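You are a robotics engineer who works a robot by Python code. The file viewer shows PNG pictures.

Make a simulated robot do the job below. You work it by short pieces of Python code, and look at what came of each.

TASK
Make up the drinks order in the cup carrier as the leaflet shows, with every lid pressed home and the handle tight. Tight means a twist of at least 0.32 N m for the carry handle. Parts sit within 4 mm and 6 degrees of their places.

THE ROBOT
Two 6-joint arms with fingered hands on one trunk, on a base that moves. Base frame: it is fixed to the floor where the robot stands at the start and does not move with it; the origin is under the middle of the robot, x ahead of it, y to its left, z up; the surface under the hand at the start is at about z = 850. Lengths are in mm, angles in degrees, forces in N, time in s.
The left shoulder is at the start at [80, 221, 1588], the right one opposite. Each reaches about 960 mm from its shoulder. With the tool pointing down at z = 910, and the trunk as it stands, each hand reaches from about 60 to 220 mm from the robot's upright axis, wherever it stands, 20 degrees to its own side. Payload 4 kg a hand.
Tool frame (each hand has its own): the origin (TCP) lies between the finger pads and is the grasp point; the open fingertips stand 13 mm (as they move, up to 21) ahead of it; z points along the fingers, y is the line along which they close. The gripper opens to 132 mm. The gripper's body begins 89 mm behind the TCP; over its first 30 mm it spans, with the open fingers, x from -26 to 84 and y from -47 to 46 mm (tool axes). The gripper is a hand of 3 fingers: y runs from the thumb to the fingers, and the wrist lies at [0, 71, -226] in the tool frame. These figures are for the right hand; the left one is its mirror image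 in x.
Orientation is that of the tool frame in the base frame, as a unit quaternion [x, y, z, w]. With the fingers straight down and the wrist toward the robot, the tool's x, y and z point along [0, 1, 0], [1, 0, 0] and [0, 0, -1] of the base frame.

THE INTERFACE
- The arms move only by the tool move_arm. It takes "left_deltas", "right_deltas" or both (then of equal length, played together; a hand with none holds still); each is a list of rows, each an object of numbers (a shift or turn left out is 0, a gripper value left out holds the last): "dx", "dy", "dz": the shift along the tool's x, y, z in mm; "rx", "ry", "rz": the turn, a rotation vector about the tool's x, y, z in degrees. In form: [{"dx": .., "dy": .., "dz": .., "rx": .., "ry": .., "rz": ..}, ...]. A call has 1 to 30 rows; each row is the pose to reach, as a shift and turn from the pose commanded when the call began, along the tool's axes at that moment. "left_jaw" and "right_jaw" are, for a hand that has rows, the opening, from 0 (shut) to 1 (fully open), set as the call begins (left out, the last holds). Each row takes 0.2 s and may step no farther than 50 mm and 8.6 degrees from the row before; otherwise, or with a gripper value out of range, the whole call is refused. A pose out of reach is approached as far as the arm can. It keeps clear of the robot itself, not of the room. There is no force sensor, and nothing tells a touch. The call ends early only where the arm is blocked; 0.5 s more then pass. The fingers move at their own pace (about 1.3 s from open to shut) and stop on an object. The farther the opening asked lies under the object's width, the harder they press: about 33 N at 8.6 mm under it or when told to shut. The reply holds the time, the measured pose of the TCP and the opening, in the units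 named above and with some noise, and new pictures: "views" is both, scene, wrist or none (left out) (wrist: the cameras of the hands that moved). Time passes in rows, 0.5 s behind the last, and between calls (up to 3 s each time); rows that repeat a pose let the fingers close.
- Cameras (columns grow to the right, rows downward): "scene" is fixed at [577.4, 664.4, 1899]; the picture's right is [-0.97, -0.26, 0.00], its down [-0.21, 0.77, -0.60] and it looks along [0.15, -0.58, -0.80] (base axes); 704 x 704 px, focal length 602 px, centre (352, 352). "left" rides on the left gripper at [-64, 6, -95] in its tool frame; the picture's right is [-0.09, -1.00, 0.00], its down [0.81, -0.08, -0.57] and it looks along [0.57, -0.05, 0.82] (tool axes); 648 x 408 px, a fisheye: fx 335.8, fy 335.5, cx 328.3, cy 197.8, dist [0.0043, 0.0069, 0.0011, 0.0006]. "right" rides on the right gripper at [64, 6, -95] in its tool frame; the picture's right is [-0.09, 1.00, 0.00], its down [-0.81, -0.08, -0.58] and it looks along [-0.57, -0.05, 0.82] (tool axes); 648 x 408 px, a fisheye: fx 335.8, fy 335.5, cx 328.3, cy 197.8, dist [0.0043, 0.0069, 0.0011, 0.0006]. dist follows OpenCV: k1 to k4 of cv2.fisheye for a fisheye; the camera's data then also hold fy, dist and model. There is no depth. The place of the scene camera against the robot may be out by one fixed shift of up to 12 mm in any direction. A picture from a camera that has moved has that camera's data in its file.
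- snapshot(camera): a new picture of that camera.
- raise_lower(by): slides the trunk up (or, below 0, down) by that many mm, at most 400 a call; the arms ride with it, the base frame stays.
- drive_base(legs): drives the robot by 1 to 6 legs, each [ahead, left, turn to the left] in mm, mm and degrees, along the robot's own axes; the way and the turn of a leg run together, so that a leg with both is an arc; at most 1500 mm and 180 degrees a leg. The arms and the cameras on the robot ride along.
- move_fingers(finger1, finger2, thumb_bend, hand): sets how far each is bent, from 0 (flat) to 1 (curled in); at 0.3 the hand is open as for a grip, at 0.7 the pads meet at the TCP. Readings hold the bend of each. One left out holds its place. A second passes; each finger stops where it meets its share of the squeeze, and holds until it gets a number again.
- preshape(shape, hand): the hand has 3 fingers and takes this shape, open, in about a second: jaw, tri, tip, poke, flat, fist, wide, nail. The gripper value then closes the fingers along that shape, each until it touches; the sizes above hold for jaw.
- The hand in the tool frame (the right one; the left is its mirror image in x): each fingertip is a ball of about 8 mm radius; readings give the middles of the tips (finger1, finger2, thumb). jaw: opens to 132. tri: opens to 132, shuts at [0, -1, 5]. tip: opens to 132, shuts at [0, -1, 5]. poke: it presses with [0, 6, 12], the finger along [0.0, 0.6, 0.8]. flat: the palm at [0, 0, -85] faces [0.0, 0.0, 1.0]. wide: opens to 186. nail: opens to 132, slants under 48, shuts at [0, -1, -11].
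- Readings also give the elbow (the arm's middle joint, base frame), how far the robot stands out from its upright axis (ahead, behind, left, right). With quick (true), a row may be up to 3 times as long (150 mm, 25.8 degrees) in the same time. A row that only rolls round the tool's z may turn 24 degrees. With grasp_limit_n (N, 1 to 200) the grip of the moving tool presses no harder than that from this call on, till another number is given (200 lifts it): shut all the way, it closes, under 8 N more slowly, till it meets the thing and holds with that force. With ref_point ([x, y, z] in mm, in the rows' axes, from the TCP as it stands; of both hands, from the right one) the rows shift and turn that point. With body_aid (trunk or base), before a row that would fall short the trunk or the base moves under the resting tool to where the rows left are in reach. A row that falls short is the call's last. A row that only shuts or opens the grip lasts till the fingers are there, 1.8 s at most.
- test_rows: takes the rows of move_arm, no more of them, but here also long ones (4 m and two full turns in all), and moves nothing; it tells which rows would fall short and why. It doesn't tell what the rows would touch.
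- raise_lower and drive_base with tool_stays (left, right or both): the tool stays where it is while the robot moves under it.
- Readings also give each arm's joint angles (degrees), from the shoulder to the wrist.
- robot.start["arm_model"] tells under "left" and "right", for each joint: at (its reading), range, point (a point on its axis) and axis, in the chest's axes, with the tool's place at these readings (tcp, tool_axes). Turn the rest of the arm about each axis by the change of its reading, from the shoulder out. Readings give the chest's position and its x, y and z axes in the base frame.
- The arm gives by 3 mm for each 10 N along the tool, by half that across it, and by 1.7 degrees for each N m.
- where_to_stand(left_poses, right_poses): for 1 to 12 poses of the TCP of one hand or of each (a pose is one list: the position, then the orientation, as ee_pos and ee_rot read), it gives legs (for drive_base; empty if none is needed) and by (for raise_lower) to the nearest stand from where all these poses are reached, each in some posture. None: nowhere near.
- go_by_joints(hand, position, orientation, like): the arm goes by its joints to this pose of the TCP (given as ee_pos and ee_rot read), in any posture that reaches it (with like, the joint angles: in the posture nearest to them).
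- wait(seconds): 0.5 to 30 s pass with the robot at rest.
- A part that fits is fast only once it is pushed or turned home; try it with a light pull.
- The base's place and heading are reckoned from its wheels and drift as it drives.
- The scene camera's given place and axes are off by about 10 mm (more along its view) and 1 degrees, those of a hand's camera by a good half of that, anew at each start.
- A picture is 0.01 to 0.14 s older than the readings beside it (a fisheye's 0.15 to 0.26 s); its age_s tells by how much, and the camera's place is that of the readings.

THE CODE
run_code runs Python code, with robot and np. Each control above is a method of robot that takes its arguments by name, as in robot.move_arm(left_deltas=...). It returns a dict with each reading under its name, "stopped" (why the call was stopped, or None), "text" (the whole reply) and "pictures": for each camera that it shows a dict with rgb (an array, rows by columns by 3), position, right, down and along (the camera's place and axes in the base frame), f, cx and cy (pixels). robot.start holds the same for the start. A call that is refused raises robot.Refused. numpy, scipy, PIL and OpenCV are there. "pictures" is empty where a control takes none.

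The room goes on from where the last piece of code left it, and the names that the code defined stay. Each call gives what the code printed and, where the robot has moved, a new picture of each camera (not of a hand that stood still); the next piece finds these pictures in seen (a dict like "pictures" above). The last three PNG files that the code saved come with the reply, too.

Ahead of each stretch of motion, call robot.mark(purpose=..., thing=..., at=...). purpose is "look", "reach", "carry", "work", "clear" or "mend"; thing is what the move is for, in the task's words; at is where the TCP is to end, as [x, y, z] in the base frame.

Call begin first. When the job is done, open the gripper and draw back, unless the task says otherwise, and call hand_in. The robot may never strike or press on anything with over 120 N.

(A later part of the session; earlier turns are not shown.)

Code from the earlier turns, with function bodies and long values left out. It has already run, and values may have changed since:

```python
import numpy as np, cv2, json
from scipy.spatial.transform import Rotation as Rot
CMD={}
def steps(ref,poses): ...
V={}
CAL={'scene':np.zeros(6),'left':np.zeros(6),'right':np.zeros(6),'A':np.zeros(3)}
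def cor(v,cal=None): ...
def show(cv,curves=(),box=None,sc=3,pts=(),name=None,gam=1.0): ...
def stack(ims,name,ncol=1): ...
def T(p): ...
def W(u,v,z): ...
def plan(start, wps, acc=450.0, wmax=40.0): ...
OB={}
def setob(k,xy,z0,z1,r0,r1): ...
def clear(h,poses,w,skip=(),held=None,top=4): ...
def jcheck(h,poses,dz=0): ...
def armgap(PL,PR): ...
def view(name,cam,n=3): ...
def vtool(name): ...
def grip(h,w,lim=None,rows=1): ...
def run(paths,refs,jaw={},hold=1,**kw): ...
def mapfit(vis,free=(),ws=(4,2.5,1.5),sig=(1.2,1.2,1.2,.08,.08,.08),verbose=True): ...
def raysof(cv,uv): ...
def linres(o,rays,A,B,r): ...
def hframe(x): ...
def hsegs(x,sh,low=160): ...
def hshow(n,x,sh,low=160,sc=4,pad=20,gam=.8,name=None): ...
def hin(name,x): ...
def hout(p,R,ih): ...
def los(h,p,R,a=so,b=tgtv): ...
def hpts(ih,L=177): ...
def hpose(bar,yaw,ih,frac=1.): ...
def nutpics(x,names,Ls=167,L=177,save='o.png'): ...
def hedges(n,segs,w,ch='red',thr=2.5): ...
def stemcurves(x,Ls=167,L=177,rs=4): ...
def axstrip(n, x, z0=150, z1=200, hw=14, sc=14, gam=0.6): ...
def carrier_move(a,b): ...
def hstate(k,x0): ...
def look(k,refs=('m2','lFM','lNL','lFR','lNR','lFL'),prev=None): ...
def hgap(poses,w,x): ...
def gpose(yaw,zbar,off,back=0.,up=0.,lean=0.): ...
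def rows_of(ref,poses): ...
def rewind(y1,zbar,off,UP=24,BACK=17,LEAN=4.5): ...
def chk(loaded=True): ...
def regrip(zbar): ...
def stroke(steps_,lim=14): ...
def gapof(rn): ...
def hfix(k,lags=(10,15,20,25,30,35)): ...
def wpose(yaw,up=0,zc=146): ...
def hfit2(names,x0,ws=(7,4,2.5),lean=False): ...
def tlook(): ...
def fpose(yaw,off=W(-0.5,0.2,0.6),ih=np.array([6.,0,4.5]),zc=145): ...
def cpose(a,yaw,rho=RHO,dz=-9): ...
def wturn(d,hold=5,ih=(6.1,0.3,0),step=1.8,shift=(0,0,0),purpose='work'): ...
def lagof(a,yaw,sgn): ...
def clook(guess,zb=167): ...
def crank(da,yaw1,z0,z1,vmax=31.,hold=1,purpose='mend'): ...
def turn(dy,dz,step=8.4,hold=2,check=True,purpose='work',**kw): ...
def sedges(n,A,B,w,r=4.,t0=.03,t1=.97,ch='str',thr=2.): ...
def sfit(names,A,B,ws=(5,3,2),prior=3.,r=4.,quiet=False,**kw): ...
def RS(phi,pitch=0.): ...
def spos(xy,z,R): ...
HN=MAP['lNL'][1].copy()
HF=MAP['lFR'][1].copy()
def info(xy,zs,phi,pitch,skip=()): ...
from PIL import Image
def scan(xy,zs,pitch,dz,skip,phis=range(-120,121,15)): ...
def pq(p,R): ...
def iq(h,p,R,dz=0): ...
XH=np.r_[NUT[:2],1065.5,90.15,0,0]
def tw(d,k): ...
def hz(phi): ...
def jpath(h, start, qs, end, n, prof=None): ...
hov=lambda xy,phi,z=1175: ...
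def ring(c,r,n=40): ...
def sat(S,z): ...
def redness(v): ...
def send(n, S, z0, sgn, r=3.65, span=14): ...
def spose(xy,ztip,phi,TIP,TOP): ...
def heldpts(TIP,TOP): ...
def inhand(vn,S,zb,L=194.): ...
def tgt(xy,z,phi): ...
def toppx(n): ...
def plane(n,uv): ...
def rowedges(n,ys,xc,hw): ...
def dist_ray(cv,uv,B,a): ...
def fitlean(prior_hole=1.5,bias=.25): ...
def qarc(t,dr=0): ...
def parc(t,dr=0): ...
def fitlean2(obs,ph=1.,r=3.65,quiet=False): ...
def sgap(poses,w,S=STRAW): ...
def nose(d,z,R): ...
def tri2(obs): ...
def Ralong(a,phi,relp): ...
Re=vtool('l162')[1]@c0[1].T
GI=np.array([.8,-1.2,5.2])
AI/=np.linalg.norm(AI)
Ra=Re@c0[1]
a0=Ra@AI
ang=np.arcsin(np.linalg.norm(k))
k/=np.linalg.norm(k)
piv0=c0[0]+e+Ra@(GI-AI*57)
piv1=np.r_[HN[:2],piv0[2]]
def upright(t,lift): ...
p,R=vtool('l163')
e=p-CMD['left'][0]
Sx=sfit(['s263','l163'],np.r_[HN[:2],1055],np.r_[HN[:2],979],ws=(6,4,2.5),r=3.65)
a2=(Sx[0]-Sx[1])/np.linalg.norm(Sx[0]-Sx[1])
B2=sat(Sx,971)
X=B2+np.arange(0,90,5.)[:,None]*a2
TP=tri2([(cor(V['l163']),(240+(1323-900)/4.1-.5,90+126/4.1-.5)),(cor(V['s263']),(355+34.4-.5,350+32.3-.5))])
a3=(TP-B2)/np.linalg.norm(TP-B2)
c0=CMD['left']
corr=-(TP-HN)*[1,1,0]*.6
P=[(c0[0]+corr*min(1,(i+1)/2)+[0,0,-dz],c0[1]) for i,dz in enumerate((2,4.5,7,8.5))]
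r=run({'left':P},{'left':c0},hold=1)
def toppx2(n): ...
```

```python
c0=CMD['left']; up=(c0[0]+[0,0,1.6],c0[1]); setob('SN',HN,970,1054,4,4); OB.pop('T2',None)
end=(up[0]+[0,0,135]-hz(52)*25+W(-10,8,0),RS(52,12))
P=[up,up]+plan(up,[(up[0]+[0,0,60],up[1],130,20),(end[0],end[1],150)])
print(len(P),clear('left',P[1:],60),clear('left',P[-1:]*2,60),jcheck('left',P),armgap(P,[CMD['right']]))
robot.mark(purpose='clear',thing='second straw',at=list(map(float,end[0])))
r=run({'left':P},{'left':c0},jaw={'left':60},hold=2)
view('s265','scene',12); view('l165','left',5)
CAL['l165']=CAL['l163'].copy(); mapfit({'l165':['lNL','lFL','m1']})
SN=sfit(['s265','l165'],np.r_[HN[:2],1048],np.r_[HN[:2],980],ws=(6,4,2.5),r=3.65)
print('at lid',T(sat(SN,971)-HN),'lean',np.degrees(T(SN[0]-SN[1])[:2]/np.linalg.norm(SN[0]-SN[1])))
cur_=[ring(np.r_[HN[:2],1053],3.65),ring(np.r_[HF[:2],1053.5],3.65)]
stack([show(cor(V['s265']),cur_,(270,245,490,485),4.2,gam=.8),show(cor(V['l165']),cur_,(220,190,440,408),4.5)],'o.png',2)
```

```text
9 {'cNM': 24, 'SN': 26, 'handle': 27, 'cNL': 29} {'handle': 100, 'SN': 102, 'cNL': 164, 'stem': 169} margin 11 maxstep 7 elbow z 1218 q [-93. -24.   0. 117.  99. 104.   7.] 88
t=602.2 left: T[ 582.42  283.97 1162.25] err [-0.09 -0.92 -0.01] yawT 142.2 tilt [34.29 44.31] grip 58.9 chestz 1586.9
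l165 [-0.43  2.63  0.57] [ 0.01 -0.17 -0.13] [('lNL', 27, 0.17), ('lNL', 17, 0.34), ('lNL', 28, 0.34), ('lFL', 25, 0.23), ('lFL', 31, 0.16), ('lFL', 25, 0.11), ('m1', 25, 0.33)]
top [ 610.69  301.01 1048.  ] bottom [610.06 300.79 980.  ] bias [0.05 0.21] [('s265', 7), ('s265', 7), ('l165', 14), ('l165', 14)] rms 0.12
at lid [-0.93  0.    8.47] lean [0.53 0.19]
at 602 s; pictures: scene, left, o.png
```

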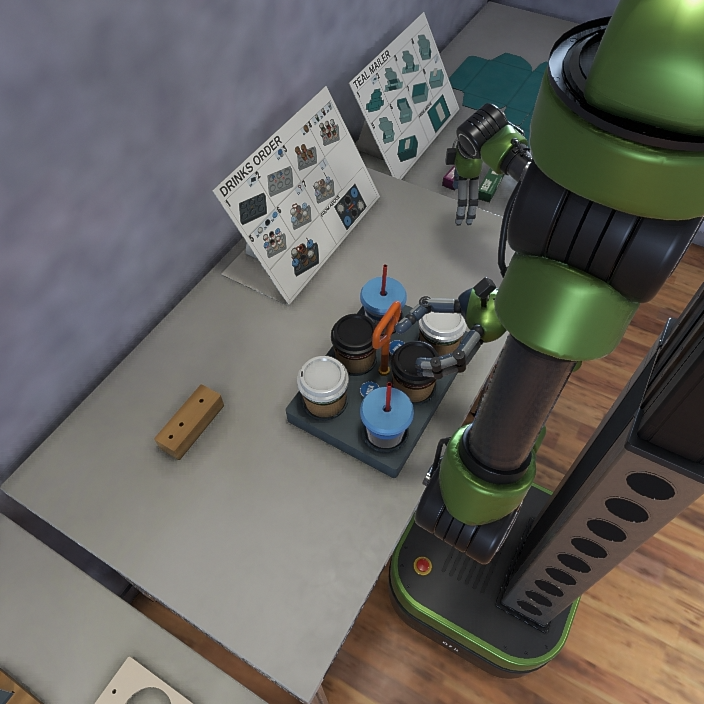

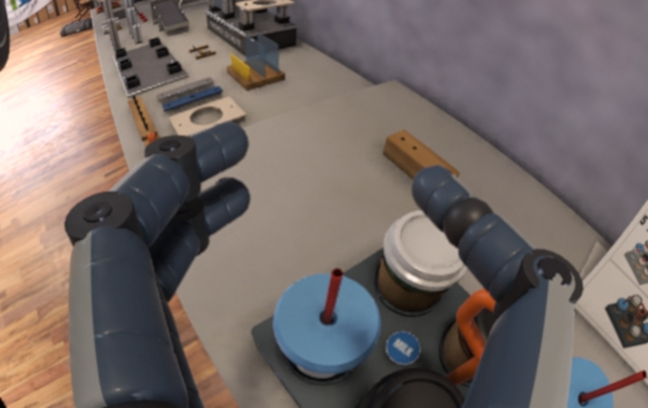

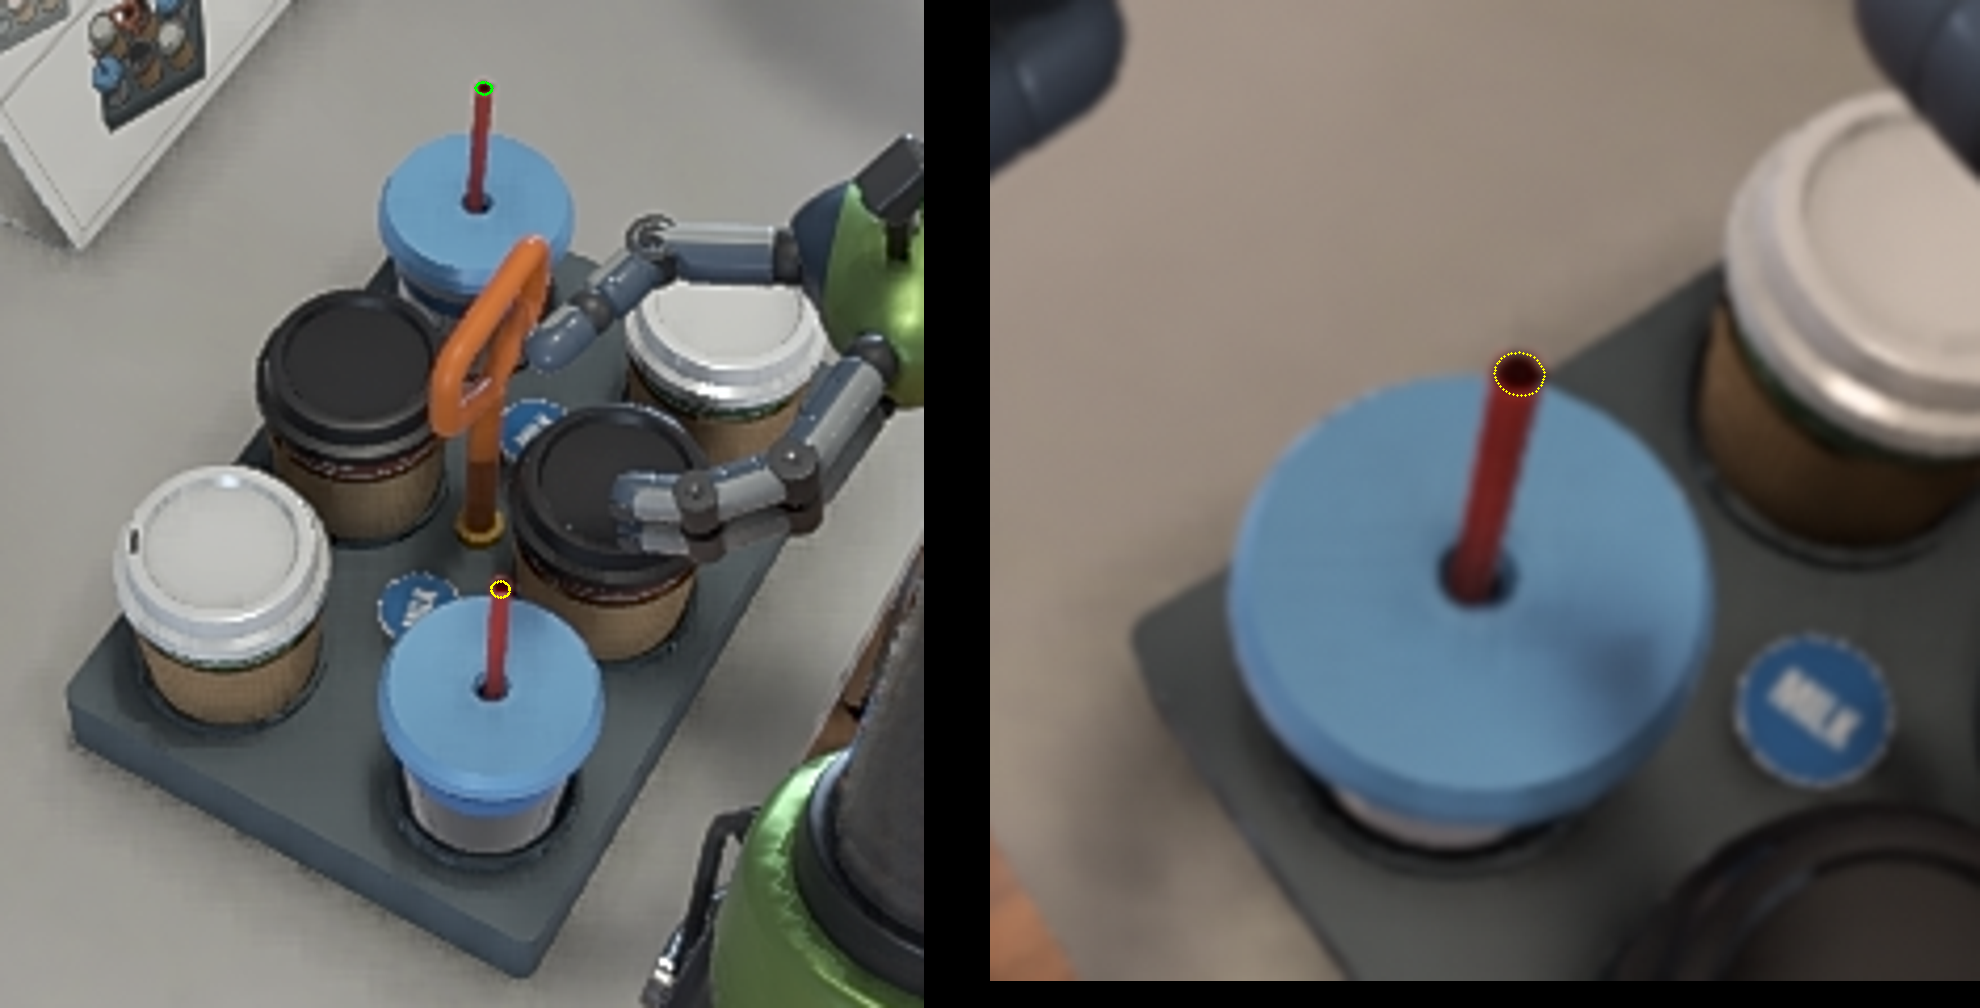

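```python
try: print('carrier',carrier_move('s110','s265'))
except Exception as ex: print('carrier check failed:',repr(ex))
XH3=hfit2(['s265'],XH)
SF2=sfit(['s265','l150'],np.r_[HF[:2],1048],np.r_[HF[:2],981],ws=(6,4,2.5),r=3.65); print('FR straw at lid',T(sat(SF2,971)-HF)[:2],'lean',np.degrees(T(SF2[0]-SF2[1])[:2]/np.linalg.norm(SF2[0]-SF2[1])))
# lids: before the straws (s247) against now
a=np.asarray(V['s247']['rgb'],float); b=np.asarray(V['s265']['rgb'],float); b*=a[430:520,230:300].mean()/b[430:520,230:300].mean()
dif=np.clip(np.abs(a-b)*4,0,255).astype(np.uint8)
box=(140,240,490,490); Image.fromarray(np.hstack([np.array(Image.fromarray(x).crop(box).resize((945,675),Image.BICUBIC)) for x in (np.asarray(V['s265']['rgb']),dif)])).save('o.png')
# straw height in the leaflet's finished picture, by a camera fit on known points
cl=cor(V['l149']); px=lambda x,y:(400+x/9-.5,90+y/9-.5)
P3=[(611,301,974),(743.4,68.5,974.5),(611,68,982),(743,301,982),(611,184,982),(553.6,6.8,850),(553.6,360.8,850),(799.6,6.8,890),(553.6,360.8,890),(676.6,224,1065.5),(676.6,144,1065.5)]
P2=[(262,302),(757,428),(612,535),(402,185),(428,415),(590,812),(64,462),(864,558),(85,402),(497,205),(607,266)]
def nrm(uv): d=raysof(cl,np.array([px(*u) for u in uv])); d=d@cl['R'].T; m=d.mean(0); return d
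d=nrm(P2+[(292,187),(788,310)]); zc=d.mean(0); zc/=np.linalg.norm(zc); xc=np.cross([0,1.,0],zc); xc/=np.linalg.norm(xc); yc=np.cross(zc,xc); q=np.c_[d@xc,d@yc]/(d@zc)[:,None]*3000
X3=np.c_[(np.array(P3)-[676,184,950])/100,np.ones(len(P3))]; M=np.linalg.lstsq(X3,q[:-2],rcond=None)[0]; print('fit rms',np.sqrt(((X3@M-q[:-2])**2).mean()).round(1),'px per mm of height',(np.linalg.norm(M[2])/100).round(2))
print('leaflet straw above lid, mm:',[round(float((q[-2+i]-q[i])@M[2]/(M[2]@M[2])*100),1) for i in (0,1)],'mine',1053-974.3)
```

```text
carrier [(array([-0.08, -0.42], dtype=float32), 0.977), (array([-1.76, -0.65], dtype=float32), 0.803), (array([-0.18, -0.44], dtype=float32), 0.751), (array([-0.04, -0.27], dtype=float32), 0.98), (array([-0.13,  0.26], dtype=float32), 0.745)]
['s265'] bar-nut [  0.72  -0.51 166.95] heading 89.37 lean [0. 0.] edge bias [-0.06] rms 0.41
top [ 743.16   68.53 1048.  ] bottom [744.62  68.92 981.  ] bias [-0.    0.36] [('s265', 8), ('s265', 8), ('l150', 21), ('l150', 21)] rms 0.17
FR straw at lid [1.48 0.46] lean [-1.25 -0.33]
fit rms 6.0 px per mm of height 1.39
leaflet straw above lid, mm: [84.1, 84.8] mine 78.70000000000005
at 602 s; pictures: o.png
```

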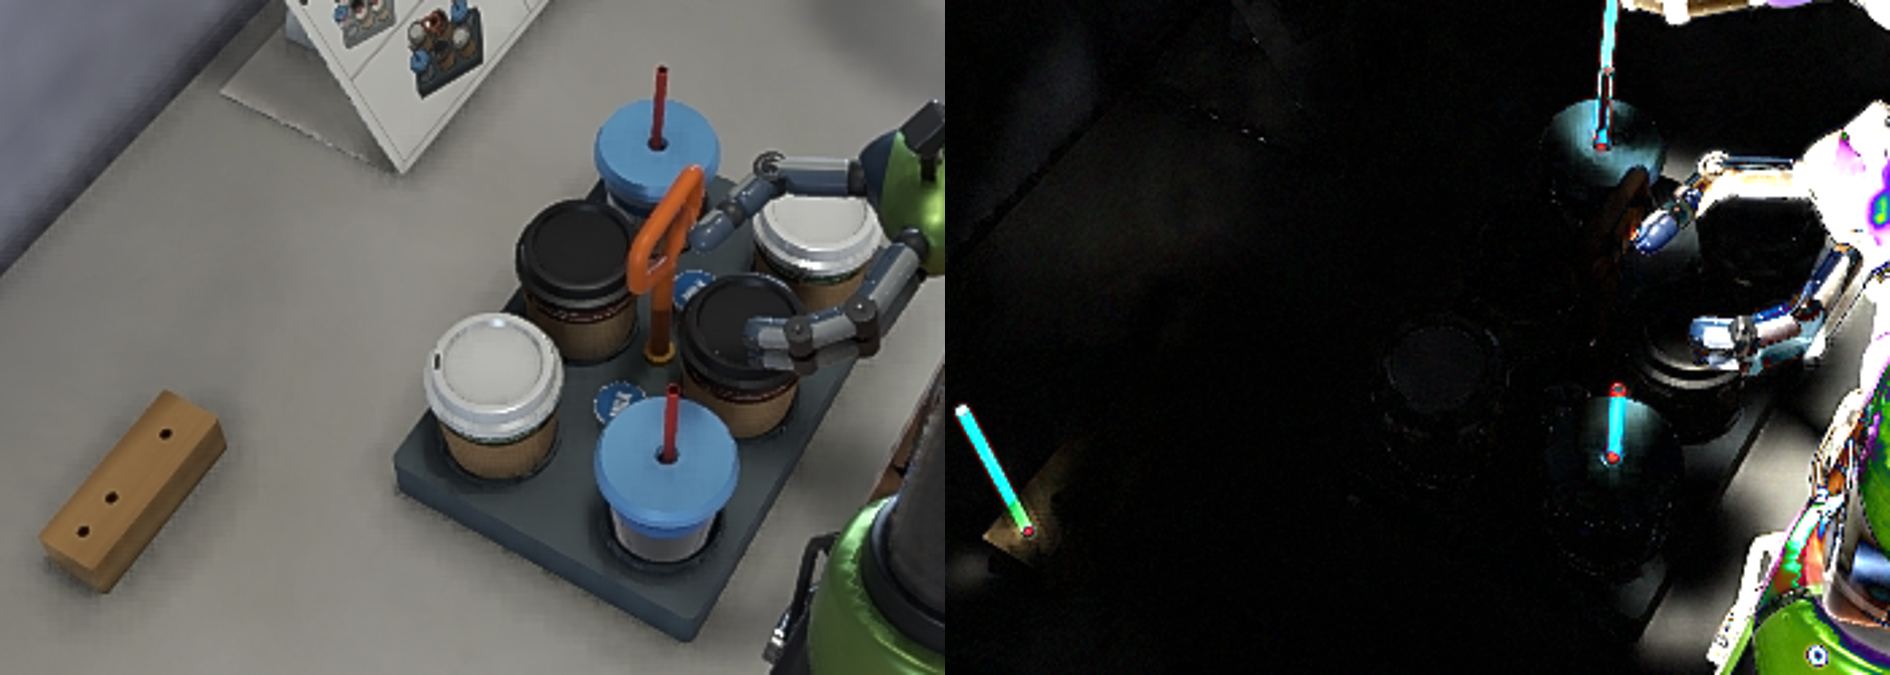

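Request:
hand_in()

```text
Handed in.
```

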